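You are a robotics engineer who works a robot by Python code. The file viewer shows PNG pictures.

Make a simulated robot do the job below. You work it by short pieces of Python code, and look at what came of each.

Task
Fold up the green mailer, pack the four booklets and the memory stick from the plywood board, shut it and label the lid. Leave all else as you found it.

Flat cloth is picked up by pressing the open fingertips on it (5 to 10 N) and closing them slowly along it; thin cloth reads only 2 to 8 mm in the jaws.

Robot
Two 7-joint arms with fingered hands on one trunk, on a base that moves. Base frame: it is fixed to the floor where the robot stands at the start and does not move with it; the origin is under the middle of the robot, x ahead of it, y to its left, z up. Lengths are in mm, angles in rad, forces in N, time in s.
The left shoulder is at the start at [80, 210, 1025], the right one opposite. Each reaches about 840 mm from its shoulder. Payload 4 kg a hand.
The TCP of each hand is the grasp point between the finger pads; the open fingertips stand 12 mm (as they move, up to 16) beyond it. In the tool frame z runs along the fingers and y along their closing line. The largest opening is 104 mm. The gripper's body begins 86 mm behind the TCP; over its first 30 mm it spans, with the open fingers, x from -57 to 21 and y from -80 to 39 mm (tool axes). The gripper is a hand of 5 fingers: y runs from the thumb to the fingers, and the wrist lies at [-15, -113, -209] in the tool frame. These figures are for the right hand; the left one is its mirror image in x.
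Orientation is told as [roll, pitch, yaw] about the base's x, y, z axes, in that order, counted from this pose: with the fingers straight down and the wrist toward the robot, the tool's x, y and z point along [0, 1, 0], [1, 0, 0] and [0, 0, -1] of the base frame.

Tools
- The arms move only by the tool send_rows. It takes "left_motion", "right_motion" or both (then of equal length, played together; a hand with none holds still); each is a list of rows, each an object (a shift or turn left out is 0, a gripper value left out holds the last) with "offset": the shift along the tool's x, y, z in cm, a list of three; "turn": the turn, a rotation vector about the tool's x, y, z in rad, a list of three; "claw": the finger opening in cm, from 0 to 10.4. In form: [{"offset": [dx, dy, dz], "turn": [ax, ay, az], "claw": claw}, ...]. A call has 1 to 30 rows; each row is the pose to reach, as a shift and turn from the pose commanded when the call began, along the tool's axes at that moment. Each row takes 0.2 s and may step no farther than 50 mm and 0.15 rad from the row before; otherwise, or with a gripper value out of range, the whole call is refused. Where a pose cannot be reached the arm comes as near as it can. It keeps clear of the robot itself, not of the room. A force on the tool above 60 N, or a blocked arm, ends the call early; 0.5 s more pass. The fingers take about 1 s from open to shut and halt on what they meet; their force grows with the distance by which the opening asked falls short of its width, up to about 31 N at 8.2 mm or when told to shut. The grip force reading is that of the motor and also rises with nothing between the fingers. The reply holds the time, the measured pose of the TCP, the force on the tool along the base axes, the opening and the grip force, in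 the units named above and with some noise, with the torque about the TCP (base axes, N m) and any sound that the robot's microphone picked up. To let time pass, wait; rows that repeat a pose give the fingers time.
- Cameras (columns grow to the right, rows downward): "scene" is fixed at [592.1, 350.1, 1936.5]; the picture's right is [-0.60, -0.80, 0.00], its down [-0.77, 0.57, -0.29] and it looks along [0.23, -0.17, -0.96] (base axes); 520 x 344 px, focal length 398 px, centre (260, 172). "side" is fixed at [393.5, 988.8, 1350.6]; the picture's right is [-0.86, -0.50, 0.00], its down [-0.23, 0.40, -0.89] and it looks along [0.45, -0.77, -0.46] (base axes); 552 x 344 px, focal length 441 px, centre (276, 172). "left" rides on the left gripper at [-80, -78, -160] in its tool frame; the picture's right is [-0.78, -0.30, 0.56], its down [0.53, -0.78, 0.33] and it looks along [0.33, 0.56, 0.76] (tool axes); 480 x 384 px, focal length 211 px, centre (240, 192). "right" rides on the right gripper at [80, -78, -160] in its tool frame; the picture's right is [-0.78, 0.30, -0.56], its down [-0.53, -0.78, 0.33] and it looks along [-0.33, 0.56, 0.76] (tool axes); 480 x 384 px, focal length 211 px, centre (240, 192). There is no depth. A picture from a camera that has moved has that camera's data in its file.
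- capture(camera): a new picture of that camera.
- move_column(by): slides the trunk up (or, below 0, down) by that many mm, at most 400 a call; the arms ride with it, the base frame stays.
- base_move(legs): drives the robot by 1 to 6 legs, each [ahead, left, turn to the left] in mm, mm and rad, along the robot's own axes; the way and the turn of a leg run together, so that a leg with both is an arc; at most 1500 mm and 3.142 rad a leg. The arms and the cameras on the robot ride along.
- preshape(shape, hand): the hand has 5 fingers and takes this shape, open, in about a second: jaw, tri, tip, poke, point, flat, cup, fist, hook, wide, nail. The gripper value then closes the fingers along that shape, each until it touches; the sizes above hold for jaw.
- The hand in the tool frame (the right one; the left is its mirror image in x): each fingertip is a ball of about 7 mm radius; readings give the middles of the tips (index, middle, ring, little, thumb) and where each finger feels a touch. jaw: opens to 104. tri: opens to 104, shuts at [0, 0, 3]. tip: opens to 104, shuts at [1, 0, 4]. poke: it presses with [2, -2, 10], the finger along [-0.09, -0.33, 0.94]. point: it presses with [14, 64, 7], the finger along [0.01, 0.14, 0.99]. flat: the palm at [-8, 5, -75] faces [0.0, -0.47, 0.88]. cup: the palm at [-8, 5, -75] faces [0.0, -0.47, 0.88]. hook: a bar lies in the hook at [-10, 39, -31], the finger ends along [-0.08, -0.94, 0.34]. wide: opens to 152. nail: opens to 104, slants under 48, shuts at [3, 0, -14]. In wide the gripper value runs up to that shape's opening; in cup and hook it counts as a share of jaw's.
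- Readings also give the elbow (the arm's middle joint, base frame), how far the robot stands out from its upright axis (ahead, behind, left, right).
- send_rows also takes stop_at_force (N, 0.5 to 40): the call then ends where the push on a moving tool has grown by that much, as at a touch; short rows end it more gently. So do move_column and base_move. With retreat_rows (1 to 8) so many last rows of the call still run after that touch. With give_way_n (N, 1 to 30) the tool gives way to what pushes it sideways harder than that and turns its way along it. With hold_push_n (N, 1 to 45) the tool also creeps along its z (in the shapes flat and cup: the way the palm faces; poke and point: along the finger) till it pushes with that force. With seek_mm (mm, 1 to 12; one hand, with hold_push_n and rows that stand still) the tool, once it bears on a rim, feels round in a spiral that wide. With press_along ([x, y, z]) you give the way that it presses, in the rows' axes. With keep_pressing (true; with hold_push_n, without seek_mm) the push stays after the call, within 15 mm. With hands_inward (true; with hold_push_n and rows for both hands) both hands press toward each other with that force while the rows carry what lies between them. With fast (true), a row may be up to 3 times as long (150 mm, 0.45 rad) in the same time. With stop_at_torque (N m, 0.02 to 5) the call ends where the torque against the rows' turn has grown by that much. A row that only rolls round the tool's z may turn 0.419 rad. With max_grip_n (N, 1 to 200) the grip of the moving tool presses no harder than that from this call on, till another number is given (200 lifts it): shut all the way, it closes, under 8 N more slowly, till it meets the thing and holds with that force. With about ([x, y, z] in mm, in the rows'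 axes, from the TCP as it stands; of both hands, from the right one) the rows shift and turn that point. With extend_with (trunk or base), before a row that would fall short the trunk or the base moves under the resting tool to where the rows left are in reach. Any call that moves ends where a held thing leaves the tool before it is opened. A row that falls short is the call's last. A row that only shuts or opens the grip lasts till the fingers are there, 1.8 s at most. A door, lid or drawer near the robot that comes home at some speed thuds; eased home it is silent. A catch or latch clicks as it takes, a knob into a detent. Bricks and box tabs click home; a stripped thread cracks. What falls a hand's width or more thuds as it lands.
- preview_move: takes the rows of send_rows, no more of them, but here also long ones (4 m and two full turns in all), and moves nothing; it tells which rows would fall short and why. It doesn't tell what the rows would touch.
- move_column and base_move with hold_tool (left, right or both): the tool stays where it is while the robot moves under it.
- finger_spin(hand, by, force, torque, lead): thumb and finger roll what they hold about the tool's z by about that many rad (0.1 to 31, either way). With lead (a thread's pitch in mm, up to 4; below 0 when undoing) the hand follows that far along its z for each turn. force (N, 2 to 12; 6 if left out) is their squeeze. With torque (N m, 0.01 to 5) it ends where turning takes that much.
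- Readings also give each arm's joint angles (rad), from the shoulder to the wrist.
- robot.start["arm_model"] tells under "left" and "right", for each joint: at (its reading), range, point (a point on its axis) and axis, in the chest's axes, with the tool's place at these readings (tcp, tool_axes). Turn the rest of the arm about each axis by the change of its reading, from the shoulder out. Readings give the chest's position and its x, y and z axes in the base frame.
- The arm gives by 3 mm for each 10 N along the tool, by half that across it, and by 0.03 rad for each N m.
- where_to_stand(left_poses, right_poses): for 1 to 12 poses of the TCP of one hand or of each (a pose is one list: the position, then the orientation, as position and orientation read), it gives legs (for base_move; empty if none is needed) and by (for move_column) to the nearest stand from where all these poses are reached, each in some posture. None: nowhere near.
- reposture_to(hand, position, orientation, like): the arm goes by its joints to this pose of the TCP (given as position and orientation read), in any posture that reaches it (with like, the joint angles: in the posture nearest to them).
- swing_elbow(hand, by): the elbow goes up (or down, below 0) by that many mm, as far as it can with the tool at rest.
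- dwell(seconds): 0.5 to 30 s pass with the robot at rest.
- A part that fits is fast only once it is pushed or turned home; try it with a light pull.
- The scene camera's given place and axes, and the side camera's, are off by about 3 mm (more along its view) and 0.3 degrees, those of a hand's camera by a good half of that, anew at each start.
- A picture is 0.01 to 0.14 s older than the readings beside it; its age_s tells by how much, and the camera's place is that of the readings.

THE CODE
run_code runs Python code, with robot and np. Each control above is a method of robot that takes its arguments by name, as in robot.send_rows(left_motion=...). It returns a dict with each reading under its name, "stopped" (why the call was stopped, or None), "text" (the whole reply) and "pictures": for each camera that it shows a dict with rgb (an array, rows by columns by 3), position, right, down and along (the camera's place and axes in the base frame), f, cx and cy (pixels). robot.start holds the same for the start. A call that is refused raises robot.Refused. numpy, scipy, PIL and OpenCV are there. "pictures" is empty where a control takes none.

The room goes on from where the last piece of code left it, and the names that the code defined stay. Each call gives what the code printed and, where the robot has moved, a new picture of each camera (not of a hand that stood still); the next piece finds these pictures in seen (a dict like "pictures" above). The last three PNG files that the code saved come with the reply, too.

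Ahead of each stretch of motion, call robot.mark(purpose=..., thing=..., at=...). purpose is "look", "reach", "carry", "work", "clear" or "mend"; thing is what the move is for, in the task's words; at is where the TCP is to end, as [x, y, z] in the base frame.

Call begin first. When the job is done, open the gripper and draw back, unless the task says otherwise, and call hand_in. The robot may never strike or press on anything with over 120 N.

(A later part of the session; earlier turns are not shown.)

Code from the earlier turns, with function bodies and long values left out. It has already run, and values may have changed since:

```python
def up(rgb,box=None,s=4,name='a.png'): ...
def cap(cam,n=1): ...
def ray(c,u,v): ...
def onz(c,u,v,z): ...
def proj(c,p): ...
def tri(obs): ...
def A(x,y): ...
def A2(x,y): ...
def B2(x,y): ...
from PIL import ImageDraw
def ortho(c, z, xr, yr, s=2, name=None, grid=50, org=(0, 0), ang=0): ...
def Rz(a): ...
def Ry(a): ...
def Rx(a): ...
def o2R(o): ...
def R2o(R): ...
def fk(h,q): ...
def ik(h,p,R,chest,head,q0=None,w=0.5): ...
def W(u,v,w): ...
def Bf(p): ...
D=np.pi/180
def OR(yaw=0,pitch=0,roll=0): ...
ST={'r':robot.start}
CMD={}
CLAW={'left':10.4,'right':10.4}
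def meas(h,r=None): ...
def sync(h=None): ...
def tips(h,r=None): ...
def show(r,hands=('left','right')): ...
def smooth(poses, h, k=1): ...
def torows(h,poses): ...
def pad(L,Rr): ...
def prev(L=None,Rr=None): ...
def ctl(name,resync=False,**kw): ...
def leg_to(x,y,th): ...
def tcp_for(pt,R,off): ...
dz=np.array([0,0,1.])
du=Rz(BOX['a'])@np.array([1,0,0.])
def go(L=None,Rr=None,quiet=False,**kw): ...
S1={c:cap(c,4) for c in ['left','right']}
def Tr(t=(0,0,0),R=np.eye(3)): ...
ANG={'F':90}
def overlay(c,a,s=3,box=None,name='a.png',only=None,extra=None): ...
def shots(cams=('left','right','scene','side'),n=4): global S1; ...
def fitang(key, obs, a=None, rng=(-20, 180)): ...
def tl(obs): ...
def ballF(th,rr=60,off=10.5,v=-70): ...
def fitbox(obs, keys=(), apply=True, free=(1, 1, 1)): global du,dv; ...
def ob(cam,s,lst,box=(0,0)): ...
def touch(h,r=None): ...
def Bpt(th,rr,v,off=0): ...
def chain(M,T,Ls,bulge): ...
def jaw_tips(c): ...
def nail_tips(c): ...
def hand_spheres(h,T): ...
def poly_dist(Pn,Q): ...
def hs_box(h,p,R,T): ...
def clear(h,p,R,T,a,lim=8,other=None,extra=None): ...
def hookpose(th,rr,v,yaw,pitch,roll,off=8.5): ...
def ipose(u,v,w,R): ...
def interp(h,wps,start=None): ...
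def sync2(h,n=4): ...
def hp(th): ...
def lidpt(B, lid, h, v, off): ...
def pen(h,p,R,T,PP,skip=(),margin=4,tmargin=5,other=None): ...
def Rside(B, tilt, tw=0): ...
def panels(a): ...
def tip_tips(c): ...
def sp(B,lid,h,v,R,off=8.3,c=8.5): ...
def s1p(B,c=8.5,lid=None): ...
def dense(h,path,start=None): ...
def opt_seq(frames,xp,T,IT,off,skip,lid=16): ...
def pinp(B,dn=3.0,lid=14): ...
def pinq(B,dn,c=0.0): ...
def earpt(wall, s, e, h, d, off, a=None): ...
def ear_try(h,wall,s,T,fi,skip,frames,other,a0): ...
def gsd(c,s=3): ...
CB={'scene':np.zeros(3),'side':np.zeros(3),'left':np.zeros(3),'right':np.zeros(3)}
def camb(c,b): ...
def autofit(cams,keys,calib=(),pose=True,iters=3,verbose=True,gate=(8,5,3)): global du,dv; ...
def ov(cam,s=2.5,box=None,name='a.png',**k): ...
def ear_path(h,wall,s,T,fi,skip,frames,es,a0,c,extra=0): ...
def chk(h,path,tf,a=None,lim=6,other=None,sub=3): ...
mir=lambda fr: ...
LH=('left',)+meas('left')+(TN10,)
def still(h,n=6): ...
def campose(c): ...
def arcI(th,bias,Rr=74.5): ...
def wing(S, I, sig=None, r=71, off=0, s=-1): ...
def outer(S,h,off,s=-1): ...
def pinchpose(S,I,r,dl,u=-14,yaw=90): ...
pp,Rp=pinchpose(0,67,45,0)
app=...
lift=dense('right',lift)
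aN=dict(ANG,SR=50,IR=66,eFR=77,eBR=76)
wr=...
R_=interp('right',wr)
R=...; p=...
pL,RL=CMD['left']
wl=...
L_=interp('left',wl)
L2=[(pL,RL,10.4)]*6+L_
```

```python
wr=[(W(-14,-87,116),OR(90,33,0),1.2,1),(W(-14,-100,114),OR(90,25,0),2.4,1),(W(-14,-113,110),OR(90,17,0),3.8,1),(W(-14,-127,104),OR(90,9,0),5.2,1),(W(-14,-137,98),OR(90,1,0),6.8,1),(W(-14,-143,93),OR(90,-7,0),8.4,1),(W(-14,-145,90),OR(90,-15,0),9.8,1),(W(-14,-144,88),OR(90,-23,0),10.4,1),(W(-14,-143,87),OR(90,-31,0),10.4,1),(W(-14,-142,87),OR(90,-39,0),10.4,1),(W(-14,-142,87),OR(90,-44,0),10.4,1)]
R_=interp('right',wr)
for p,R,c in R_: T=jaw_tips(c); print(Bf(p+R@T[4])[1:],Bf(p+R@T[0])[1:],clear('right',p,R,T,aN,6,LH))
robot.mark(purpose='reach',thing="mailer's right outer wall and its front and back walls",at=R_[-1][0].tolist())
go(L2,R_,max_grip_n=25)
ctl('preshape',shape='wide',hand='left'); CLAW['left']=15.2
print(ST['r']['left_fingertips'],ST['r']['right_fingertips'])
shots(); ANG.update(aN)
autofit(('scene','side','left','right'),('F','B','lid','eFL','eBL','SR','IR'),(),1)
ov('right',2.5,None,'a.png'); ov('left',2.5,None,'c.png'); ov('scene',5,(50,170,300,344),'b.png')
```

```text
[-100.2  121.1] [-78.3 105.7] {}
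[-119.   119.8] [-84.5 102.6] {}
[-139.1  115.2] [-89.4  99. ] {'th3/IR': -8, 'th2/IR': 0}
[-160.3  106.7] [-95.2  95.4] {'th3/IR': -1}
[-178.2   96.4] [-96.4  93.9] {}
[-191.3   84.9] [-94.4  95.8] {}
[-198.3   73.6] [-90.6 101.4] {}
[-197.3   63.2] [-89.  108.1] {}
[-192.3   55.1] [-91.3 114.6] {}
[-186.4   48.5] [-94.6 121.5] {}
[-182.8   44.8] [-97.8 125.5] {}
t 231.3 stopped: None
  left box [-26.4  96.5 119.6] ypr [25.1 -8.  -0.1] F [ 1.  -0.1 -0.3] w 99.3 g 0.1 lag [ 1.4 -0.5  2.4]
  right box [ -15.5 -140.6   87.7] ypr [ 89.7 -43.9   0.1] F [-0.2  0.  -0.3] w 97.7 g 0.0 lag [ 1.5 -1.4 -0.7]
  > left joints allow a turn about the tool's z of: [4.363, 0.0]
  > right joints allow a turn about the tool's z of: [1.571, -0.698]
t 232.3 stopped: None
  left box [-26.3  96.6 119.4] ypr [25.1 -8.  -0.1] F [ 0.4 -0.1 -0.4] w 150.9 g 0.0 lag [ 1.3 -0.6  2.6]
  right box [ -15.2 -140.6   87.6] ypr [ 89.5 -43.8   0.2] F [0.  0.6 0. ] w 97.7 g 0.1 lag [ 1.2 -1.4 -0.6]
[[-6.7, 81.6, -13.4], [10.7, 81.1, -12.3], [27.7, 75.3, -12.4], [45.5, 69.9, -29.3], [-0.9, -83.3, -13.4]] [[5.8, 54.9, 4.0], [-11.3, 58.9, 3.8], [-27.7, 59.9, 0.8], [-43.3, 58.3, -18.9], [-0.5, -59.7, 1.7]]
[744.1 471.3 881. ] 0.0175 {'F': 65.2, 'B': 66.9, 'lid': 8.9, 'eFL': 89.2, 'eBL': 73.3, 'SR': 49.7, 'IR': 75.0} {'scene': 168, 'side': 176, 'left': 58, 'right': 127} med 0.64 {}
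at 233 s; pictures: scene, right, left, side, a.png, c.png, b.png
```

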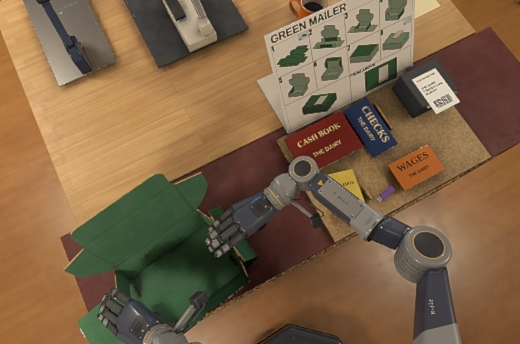

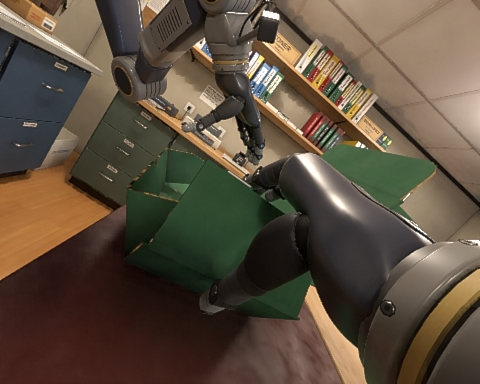

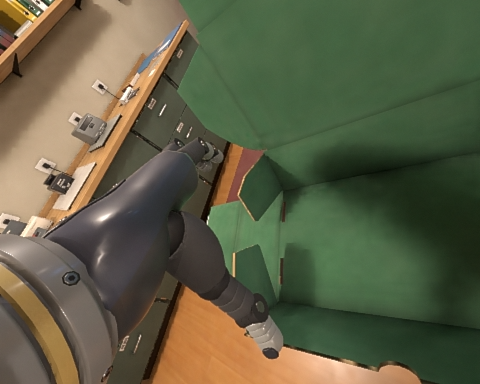

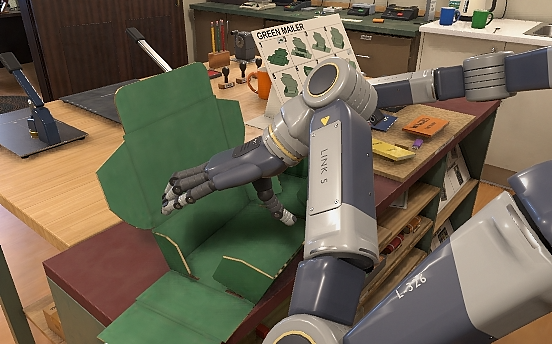

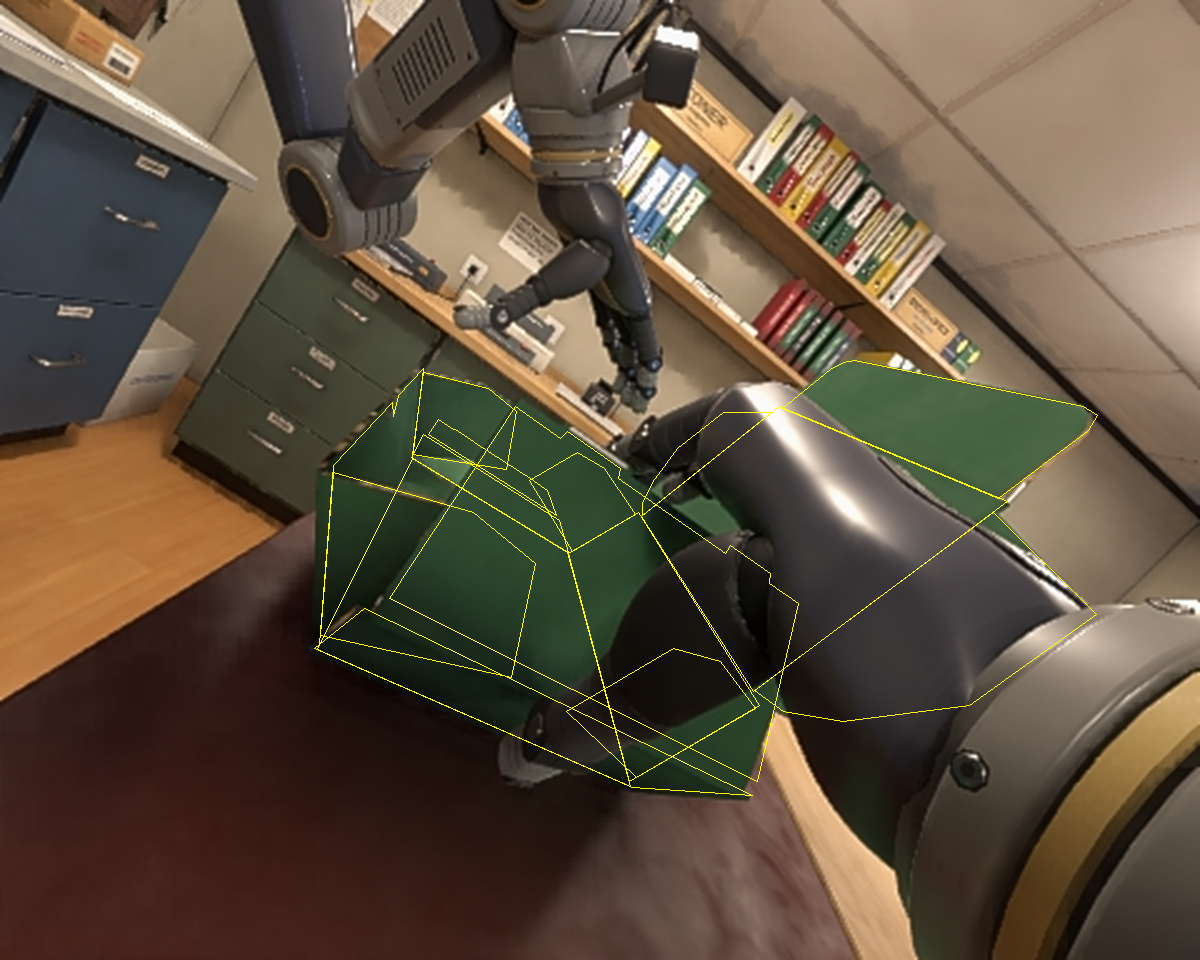

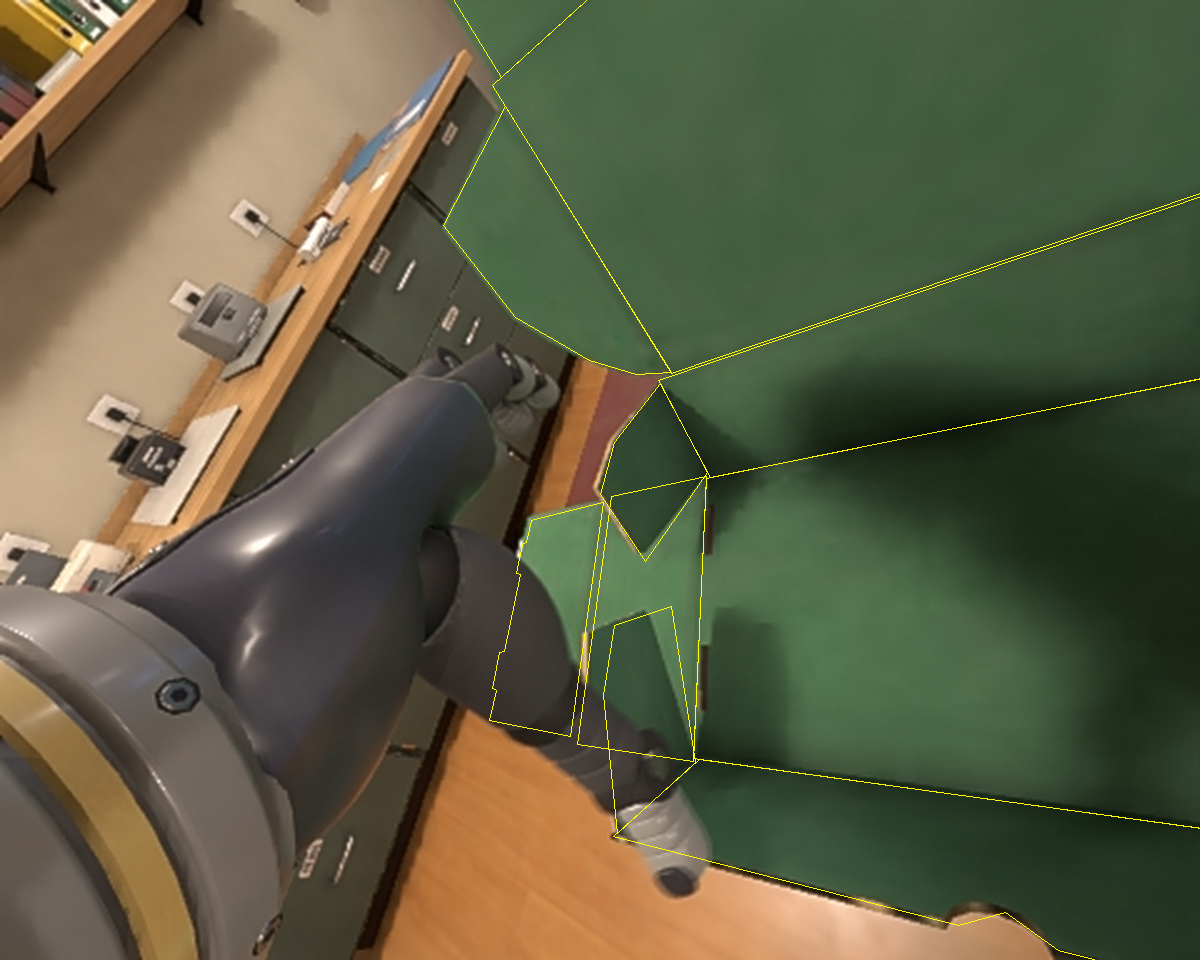

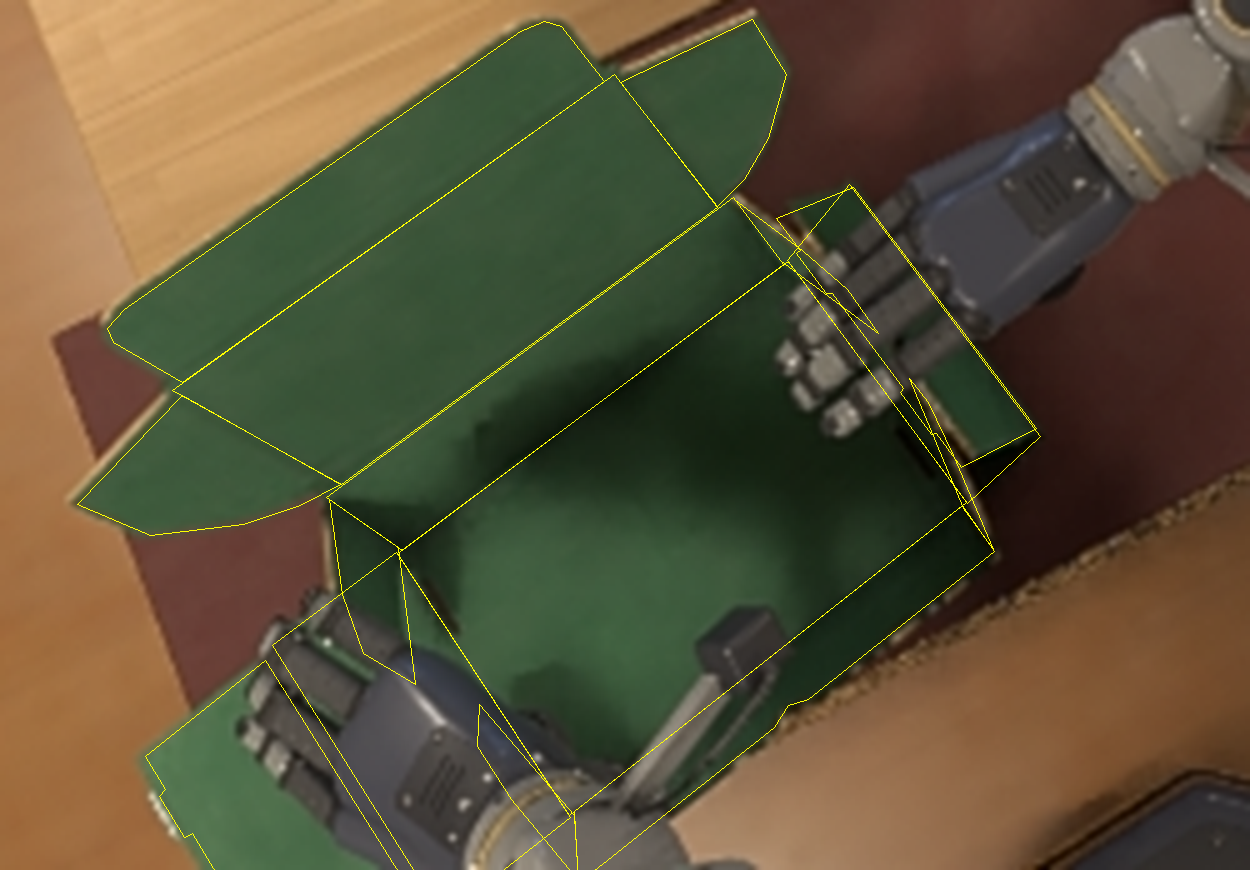

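```python
ANG.update(eFL=79,eBL=71,IR=70,SR=49)
print(ST['r']['left_joint angles'],[j['range'] for j in robot.start['arm_model']['left']['joints']] if 'joints' in robot.start['arm_model']['left'] else robot.start['arm_model']['left'].keys())
pL,RL=meas('left'); TW=np.array(ST['r']['left_fingertips'])
def drawhand(cam,h,p,R,T,s,box,name):
    c=camb(S1[cam],CB[cam]); im=up(c['rgb'],box,s,name); d=ImageDraw.Draw(im)
    Tm=T*([-1,1,1] if h=='left' else 1); names,C,rr=hand_spheres(h,Tm); Pw=p+C@R.T; uv=(proj(c,Pw)-box[:2])*s; dep=(Pw-c['position'])@c['along']
    for n,(x,y),r_,z in zip(names,uv,rr,dep):
        if n[:2] in('th','id'): d.ellipse([x-1.5,y-1.5,x+1.5,y+1.5],fill=(255,255,0))
    for q in p+T@R.T:
        x,y=(proj(c,q)-box[:2])*s; r_=7.5*c['f']/((q-c['position'])@c['along'])*s; d.ellipse([x-r_,y-r_,x+r_,y+r_],outline=(255,0,255))
    im.save(name)
drawhand('right','left',pL,RL,TW,9,(170,80,285,185),'a.png')
drawhand('side','left',pL,RL,TW,7,(150,120,320,240),'b.png')
```

```text
[0.476, 0.834, -1.077, 1.902, 0.019, -1.967, 1.136] dict_keys(['at', 'range', 'point', 'axis', 'slides', 'tcp', 'tool_axes'])
at 233 s; pictures: a.png, b.png
```

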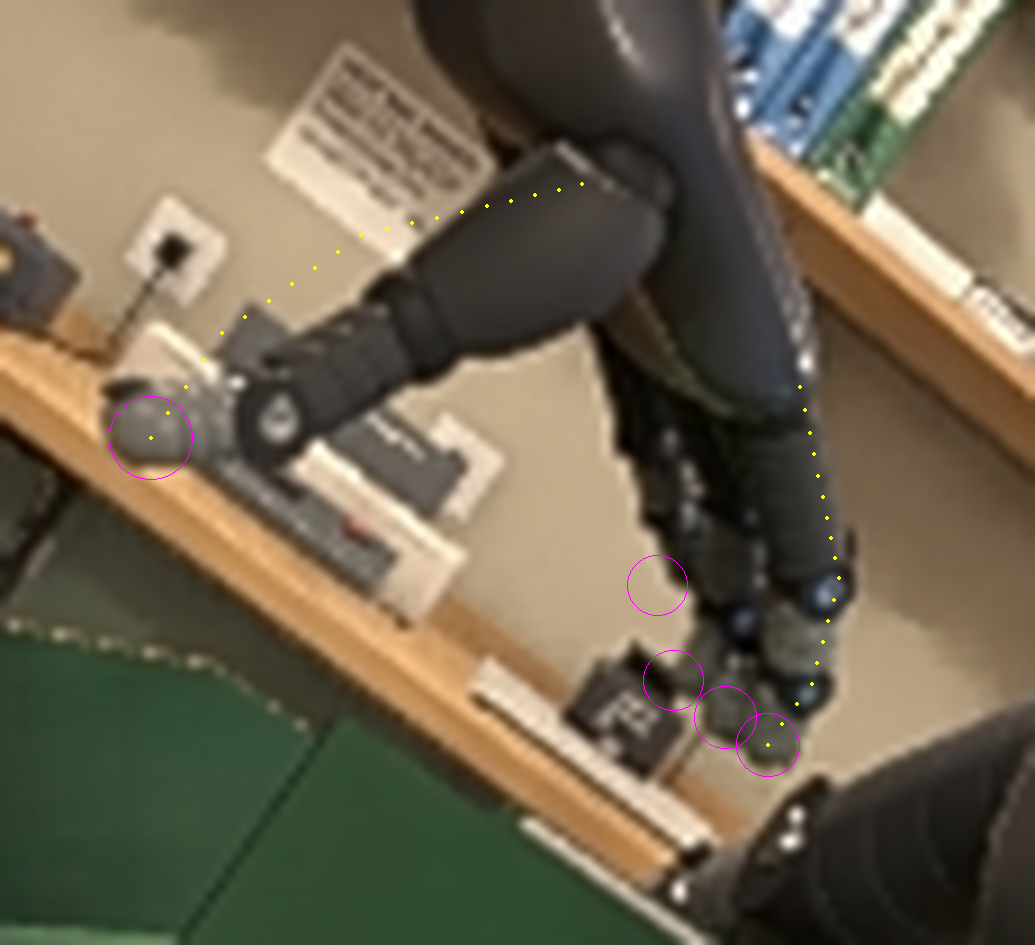

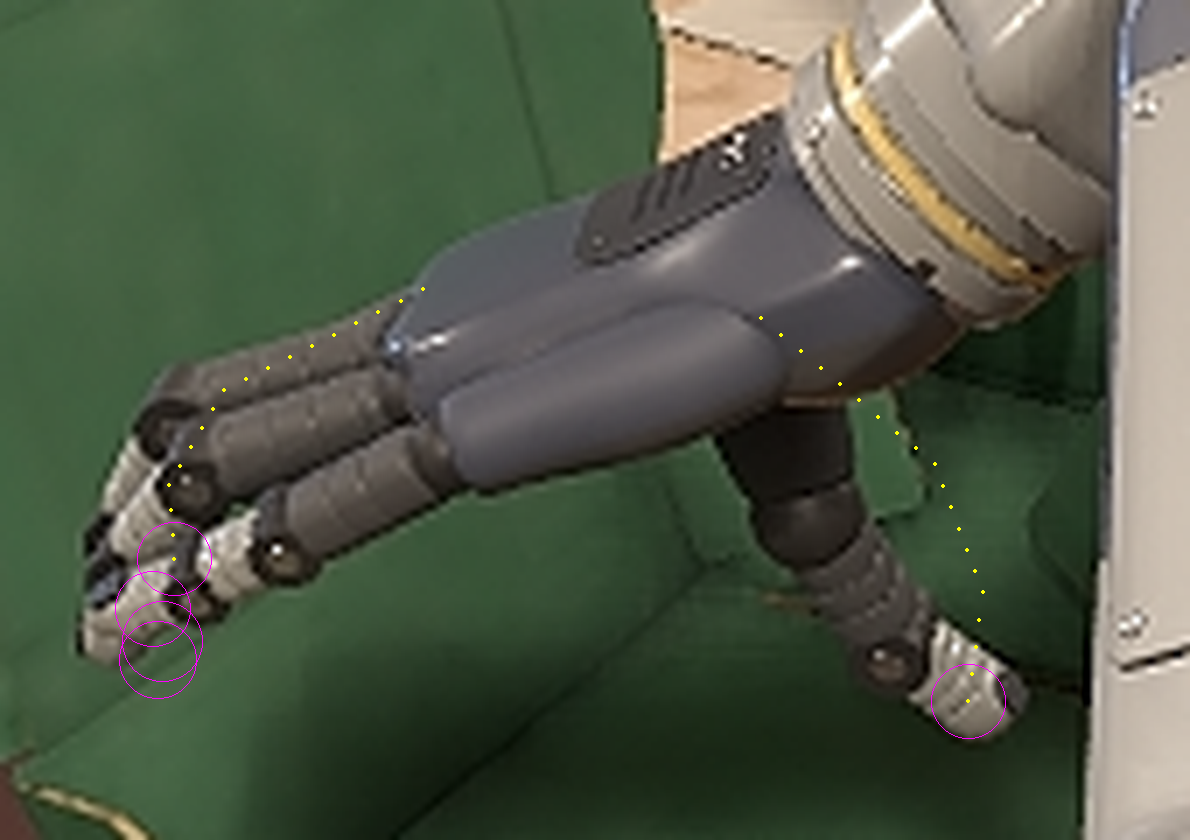

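```python
print(robot.start['arm_model']['left']['range'])
ctl('dwell',seconds=0.5); TW=np.array(ST['r']['left_fingertips']); print(TW.tolist(),ST['r']['right_fingertips'])
pL,RL=meas('left')
def onplane(c,uv,p,n):
    d=ray(c,*uv); d=d[1] if isinstance(d,tuple) else d; o=np.array(c['position']); return o+d*((p-o)@n)/(d@n)
for nm,(x,y),xo in [('tip',(150,437),0),('IP',(278,420),0),('MCP',(410,325),0),('base',(600,200),0),('itip',(768,745),-6.7),('iDIP',(805,693),-6.7),('iPIP',(825,592),-6.7)]:
    q=onplane(S1['right'],(170+x/9,80+y/9),pL+RL[:,0]*xo,RL[:,0]); print(nm,RL.T@(q-pL))
```

```text
[[-1.8675, 1.8675], [-1.15192, 2.16421], [-2.56563, 2.56563], [0.03491, 2.56563], [-2.86234, 2.86234], [-2.00713, 2.00713], [-3.00197, 3.00197]]
t 235.8 stopped: None
  left box [-26.5  97.3 119.4] ypr [25.  -8.  -0.1] F [ 0.3  0.6 -0.5] w 151.3 g 0.1 lag [ 1.3 -0.5  2.6]
  right box [ -16.1 -139.9   87.5] ypr [ 89.4 -43.8   0.2] F [ 0.7 -0.2 -0.1] w 97.7 g 0.0 lag [ 1.2 -1.4 -0.5]
  > left_mean force: [0.1, 0.18, -0.36]
  > right_mean force: [-0.03, -0.27, 0.06]
[[-6.7, 81.6, -13.4], [10.1, 83.0, -13.0], [28.3, 82.7, -16.6], [44.5, 75.8, -35.2], [-0.2, -82.7, -14.7]] [[5.8, 54.9, 4.0], [-11.3, 58.9, 3.8], [-27.7, 59.9, 0.8], [-43.3, 58.3, -18.9], [-0.5, -59.7, 1.7]]
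tip [  0.  -83.2 -13.4]
IP [  0.  -62.7 -26.8]
MCP [  0.  -47.8 -53.8]
base [ -0.  -24.8 -91.8]
itip [ -6.7  81.6 -13.3]
iDIP [ -6.7  83.  -28.1]
iPIP [ -6.7  71.6 -50.4]
at 236 s; pictures: scene, side
```

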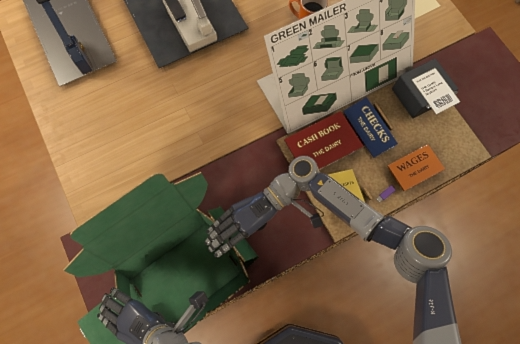

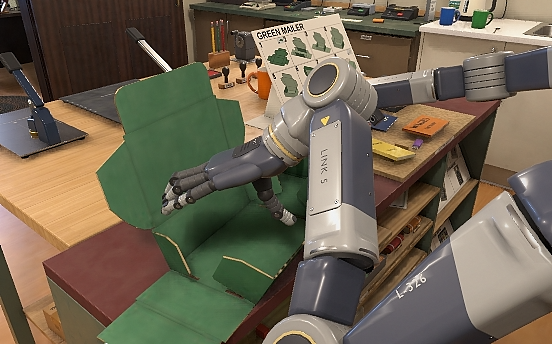

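```python
def Ftop(F,v): return W(-79-73.5*np.cos(F*D)-1.2*np.sin(F*D),v,1.2+73.5*np.sin(F*D)-1.2*np.cos(F*D))
TC=np.array([-0.3,-70,-11.9]); GV=np.array([1.7,82.3,-8.2])
CMD['left']=(meas('left')[0],OR(25,-8,0))
R1=OR(18,-10,0); vT=86.5
p1=tcp_for(Ftop(65,vT),R1,TC); print(Bf(p1),Bf(p1+R1@GV))
app=[(p1+dz*30-du*2,OR(22,-9,0),15.2),(p1+dz*16,OR(19,-10,0),15.2),(p1+dz*7,R1,15.2),(p1+dz*5,R1,15.2)]
push=[]
for F,pt in [(68,-9.8),(72,-9.4),(76,-9),(80,-8.6),(84,-8.2),(87,-8),(87,-8)]:
    R=OR(18,pt,0); p=tcp_for(Ftop(F,vT),R,TC); push.append((p,R,15.2)); print(F,Bf(p+R@GV))
r=prev(dense('left',app+push))
if 'every row' in r['text']:
    robot.mark(purpose='reach',thing="mailer's front wall",at=p1.tolist())
    go(dense('left',app))
    shots(('right','left')); drawhand('right','left',*meas('left'),TW,7,(140,100,290,215),'a.png'); ov('left',2.5,None,'c.png',extra=[meas('left')[0]+meas('left')[1]@TC])
    print(Bf(meas('left')[0]+meas('left')[1]@TC),Bf(Ftop(65,vT)))
```

```text
[-43.7 108.7  67.7] [ 31.5 134.9  90.1]
68 [ 35.1 135.   91.2]
72 [ 40. 135.  92.]
76 [ 45.  135.1  92.4]
80 [ 50.2 135.1  92.5]
84 [ 55.4 135.1  92.2]
87 [ 59.3 135.2  92.1]
87 [ 59.3 135.2  92.1]
every row is in reach
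left fingertips at the last pose, as now bent (base frame): [[803.0, 599.0, 977.0], [798.0, 616.0, 977.0], [792.0, 632.0, 981.0], [778.0, 645.0, 998.0], [646.0, 552.0, 956.0]]
t 239.1 stopped: None
  left box [-43.3 107.6  70.7] ypr [ 17.8 -10.    0.1] F [0.1 0.6 0.5] w 151.3 g 0.1 lag [-0.4  1.1  2. ]
  > left joints allow a turn about the tool's z of: [4.363, -0.524]
[-110.8   85.6   70.2] [-111.2   86.5   67.3]
at 240 s; pictures: scene, left, side, a.png, c.png
```

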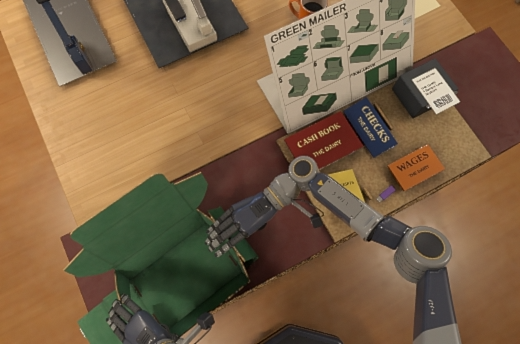

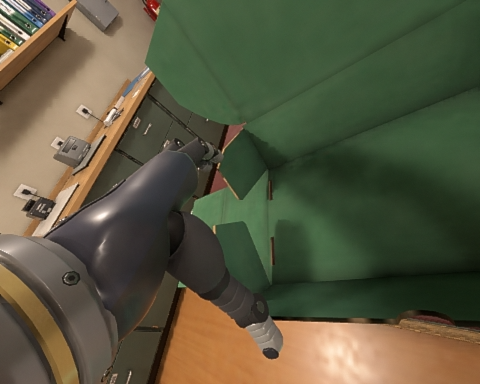

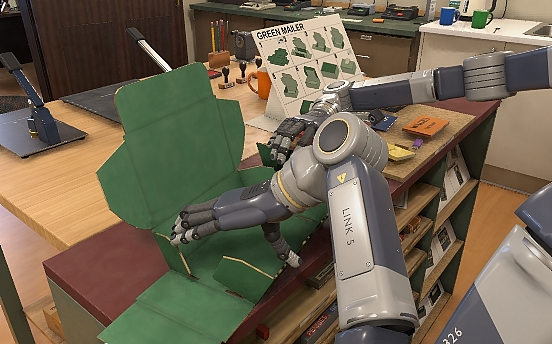

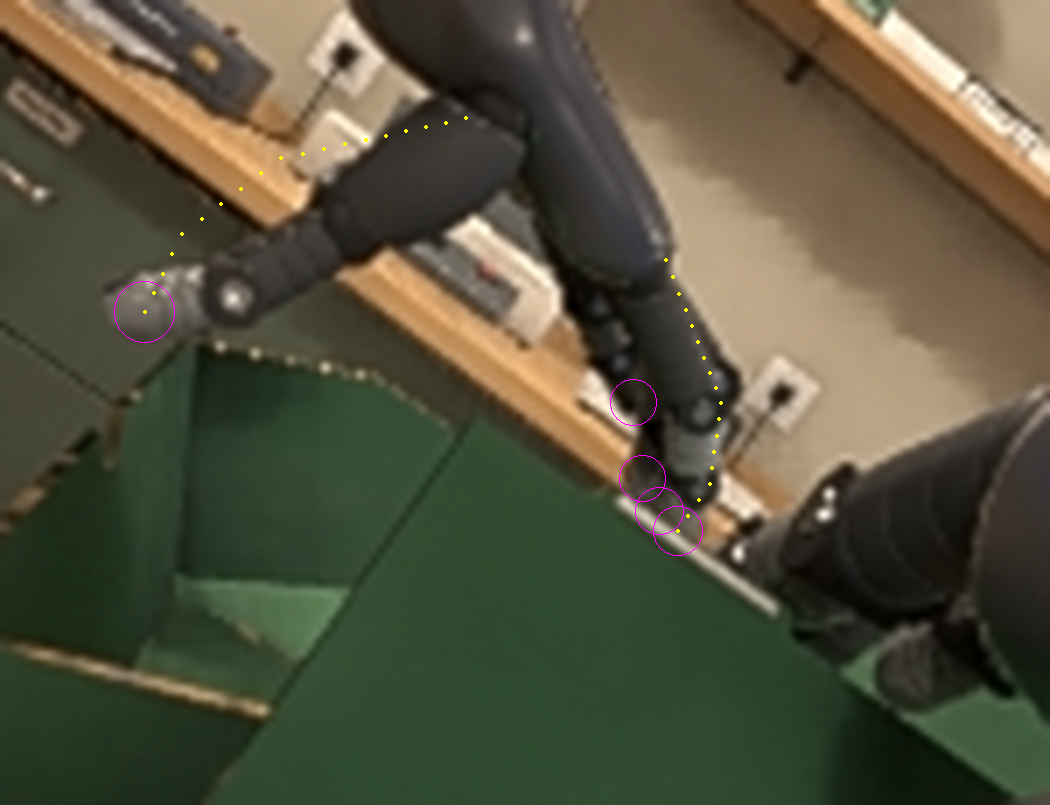

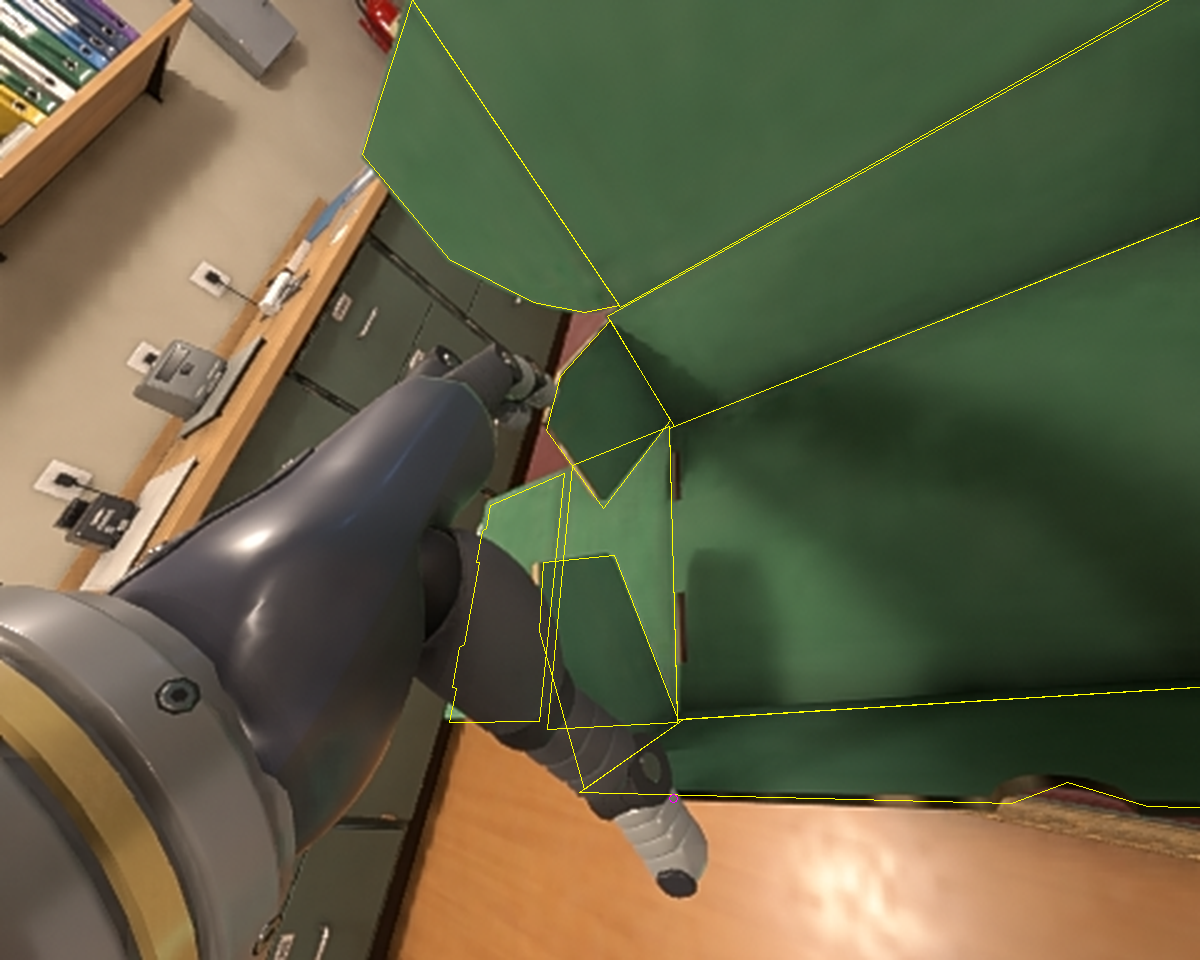

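```python
pc,Rc_=CMD['left']; sh=pc-p1-dz*2
path=[(pc-dz*2,Rc_,15.2)]*2+[(p+sh,R,c) for p,R,c in push]
robot.mark(purpose='work',thing="mailer's front wall (upright)",at=path[-1][0].tolist())
go(path,hold_push_n=3,press_along=(Rc_.T@[0,0,-1.]).tolist())
shots(); ANG['F']=87
autofit(('scene','side','left'),('F','B','lid'),(),1)
p,R=meas('left'); print(Bf(p+R@TC),Bf(p+R@GV),Bf(W(*earpt('B',1,ANG['eBL'],68,48,0))))
ov('left',2.5,None,'c.png',extra=[p+R@TC,p+R@GV]); ov('side',5,(120,150,340,320),'b.png',extra=[p+R@GV]); drawhand('right','left',p,R,TW,7,(140,100,290,215),'a.png')
```

```text
t 241.9 stopped: None
  left box [-17.8 107.9  62.9] ypr [17.6 -7.7  0. ] F [-0.4  1.6  1.4] w 151.9 g 0.0 lag [ 1.2  0.9 -0.4]
  > left_touch: [-, -, -, -, [-0.9, -76.6, -12.5]]
  > left joints allow a turn about the tool's z of: [4.189, -0.524]
[760.6 468.9 881. ] -0.0337 {'F': 67.7, 'B': 67.7, 'lid': 7.3} {'scene': 179, 'side': 200, 'left': 54} med 0.55 {}
[-106.3   83.5   65.3] [ 34.9 138.4  82.1] [ 62.8 135.6  81.3]
at 243 s; pictures: scene, left, side, c.png, b.png, a.png
```

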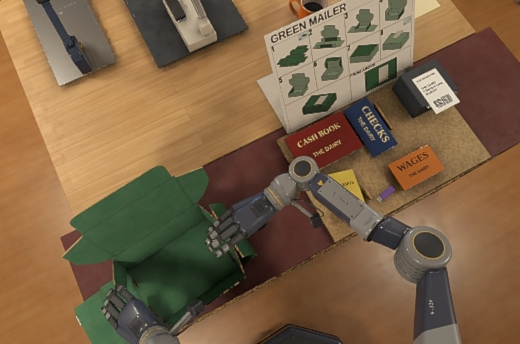

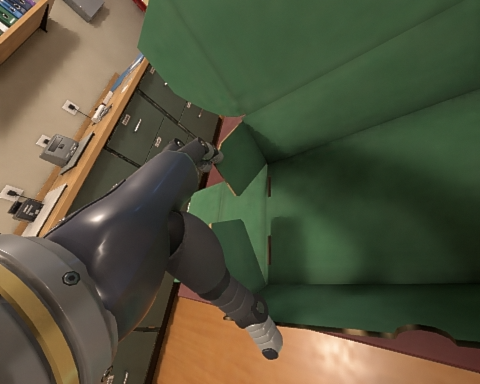

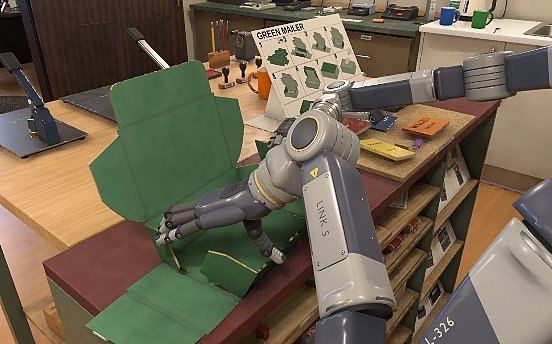

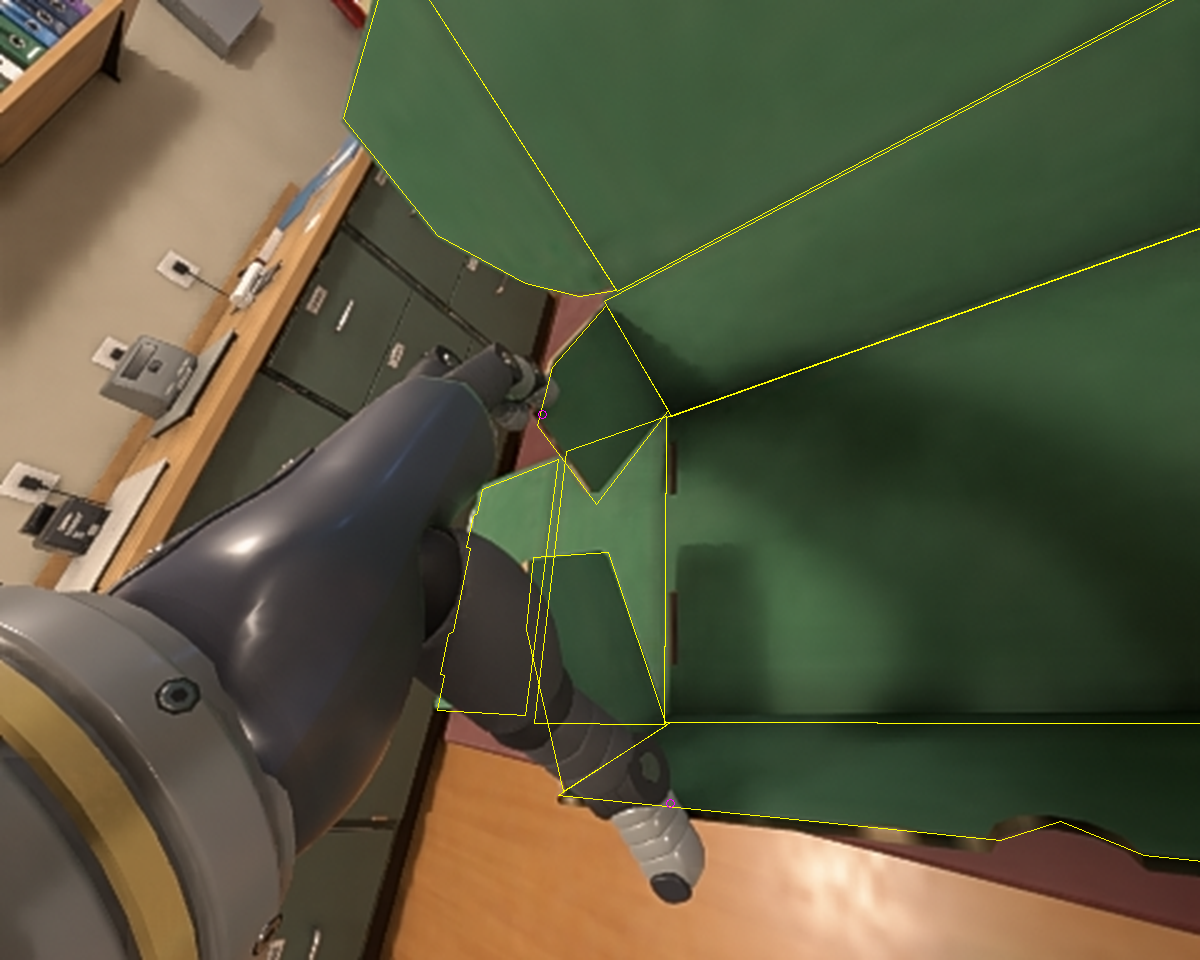

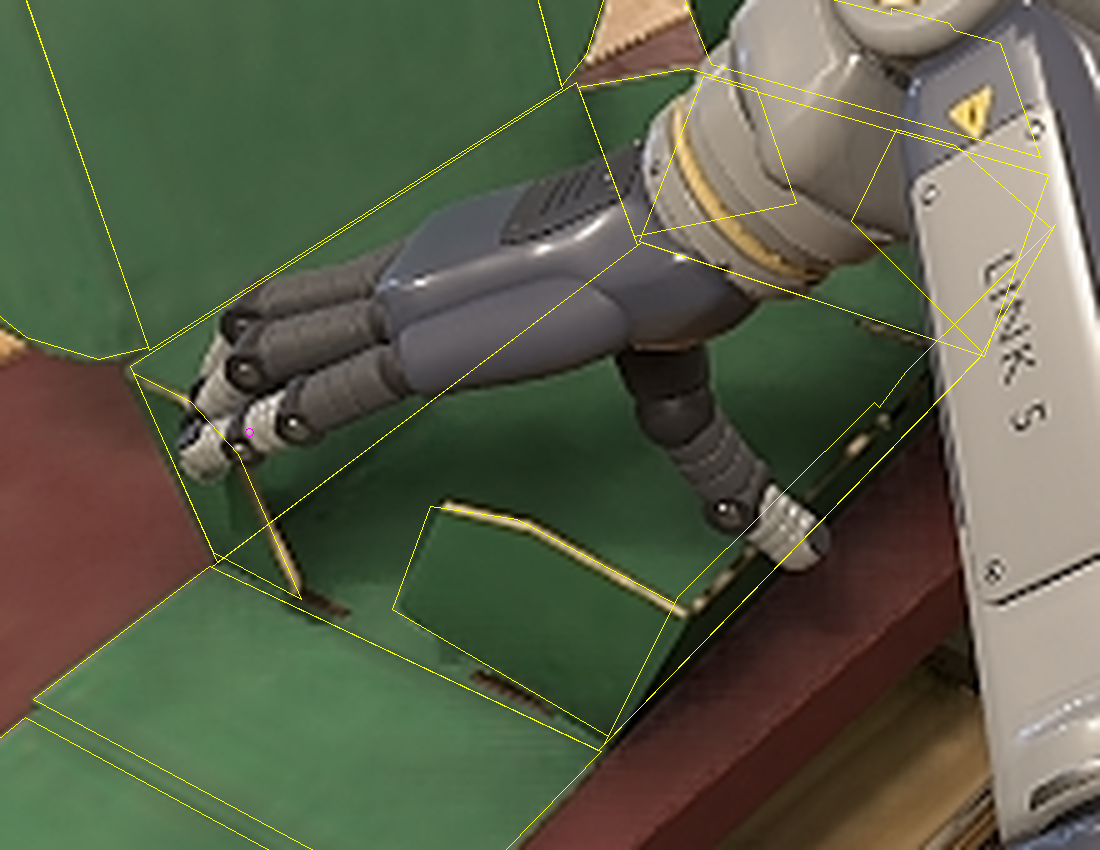

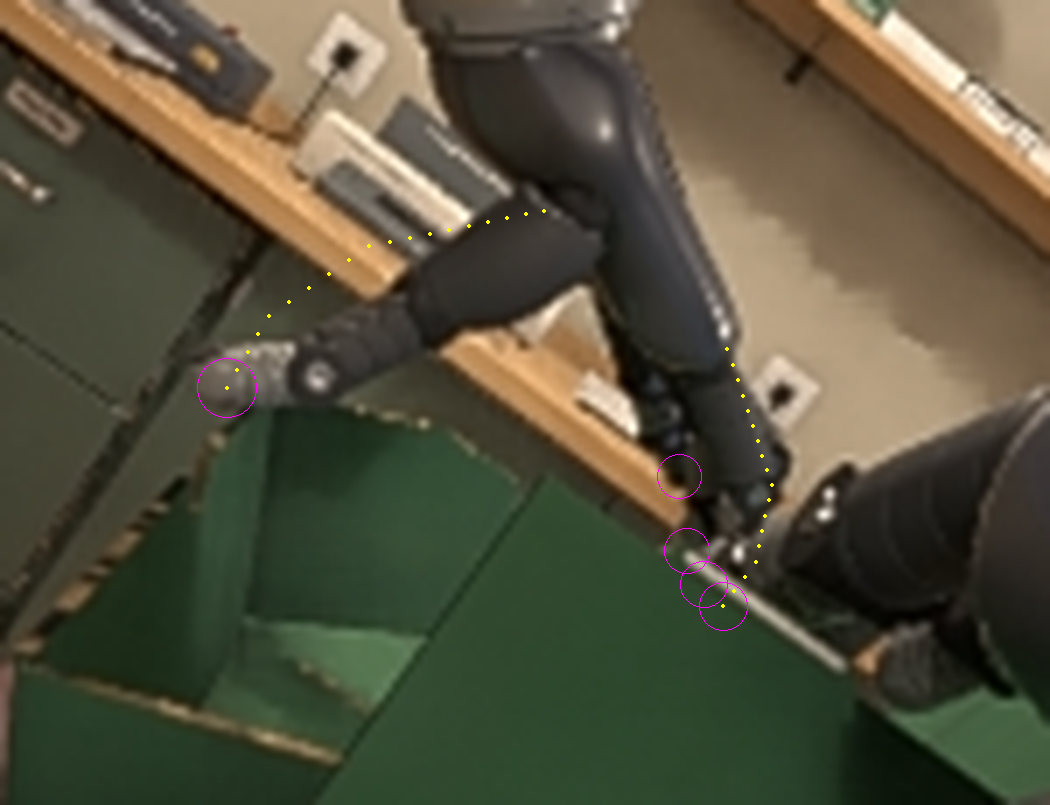

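```python
autofit(('scene','side','left','right'),('F','B','lid','SR','IR'),(),1)
ANG['eBL']=70.5; ANG['eFL']=78
print(ANG)
def eartop(B,d,e=None): return W(*earpt('B',1,e or ANG['eBL'],71-3*d/50,d,0,dict(ANG,B=B)))
pm,Rm=meas('left'); CMD['left']=(pm-dz*0.4,CMD['left'][1])
Rl=OR(20,-2,0); g0=eartop(ANG['B'],46); pl_=tcp_for(g0,Rl,GV); print(Bf(pm),Bf(pl_),Bf(g0),Bf(pl_+Rl@TW[4]))
path=[(pm+dz*10-du*1,OR(20,-6,0),15.2),(pm+dz*21+du*8,OR(20,-4,0),15.2),(pl_+dz*12-du*8,OR(20,-2.5,0),15.2),(pl_+dz*7,Rl,15.2),(pl_+dz*6,Rl,15.2)]
for p,R,c in path: print(Bf(p+R@GV),Bf(p+R@TW[4]))
r=prev(dense('left',path))
if 'every row' in r['text']:
    robot.mark(purpose='mend',thing="mailer's back-left ear (to pull the back wall upright)",at=pl_.tolist())
    go(dense('left',path))
    shots(); autofit(('scene','side','left'),('F','B','lid'),(),1); p,R=meas('left'); print(Bf(p+R@GV),Bf(eartop(ANG['B'],46)))
    ov('left',7,(170,110,320,230),'c.png',extra=[p+R@GV,eartop(ANG['B'],46)]); ov('side',7,(120,180,270,300),'b.png',extra=[p+R@GV]); ov('scene',9,(70,230,190,344),'a.png',extra=[p+R@GV])
```

```text
[760.7 468.5 881. ] -0.0333 {'F': 67.6, 'B': 67.5, 'lid': 7.7, 'SR': 48.1, 'IR': 68.0} {'scene': 179, 'side': 202, 'left': 53, 'right': 127} med 0.62 {}
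{'F': 67.56902621745294, 'B': 67.47133702048465, 'fR': 0, 'lid': 7.6765014815655395, 'fL': 0, 'T': 0, 'eFL': 78, 'eFR': 77, 'eBL': 70.5, 'eBR': 76, 'IR': 68.04151889593415, 'SR': 48.064580219624304}
[-39.9 109.   62.9] [-11.3 105.7  69.8] [ 65.1 135.4  80.8] [-89.4  77.1  81.6]
[ 34.6 138.3  89.7] [-119.6   80.1   78.9]
[ 44.1 138.5  97.8] [-110.3   80.2   92.8]
[ 57.  135.3  93.6] [-97.5  77.1  92.9]
[ 65.1 135.4  87.8] [-89.4  77.1  88.6]
[ 65.1 135.4  86.8] [-89.4  77.1  87.6]
every row is in reach
left fingertips at the last pose, as now bent (base frame): [[834.0, 594.0, 974.0], [830.0, 611.0, 973.0], [824.0, 627.0, 977.0], [812.0, 641.0, 996.0], [675.0, 549.0, 971.0]]
t 246.4 stopped: None
  left box [ -9.4 104.9  76.2] ypr [19.7 -1.8 -0.1] F [-0.2  0.3 -0.4] w 151.3 g 0.0 lag [-1.9  0.8 -0.4]
  > left joints allow a turn about the tool's z of: [3.665, -0.524]
[761.3 468.6 881. ] -0.0373 {'F': 69.0, 'B': 67.1, 'lid': 8.1} {'scene': 180, 'side': 158, 'left': 63} med 0.62 {}
[ 66.  134.3  86.9] [ 65.6 135.4  80.9]
at 247 s; pictures: scene, left, side, c.png, b.png, a.png
```

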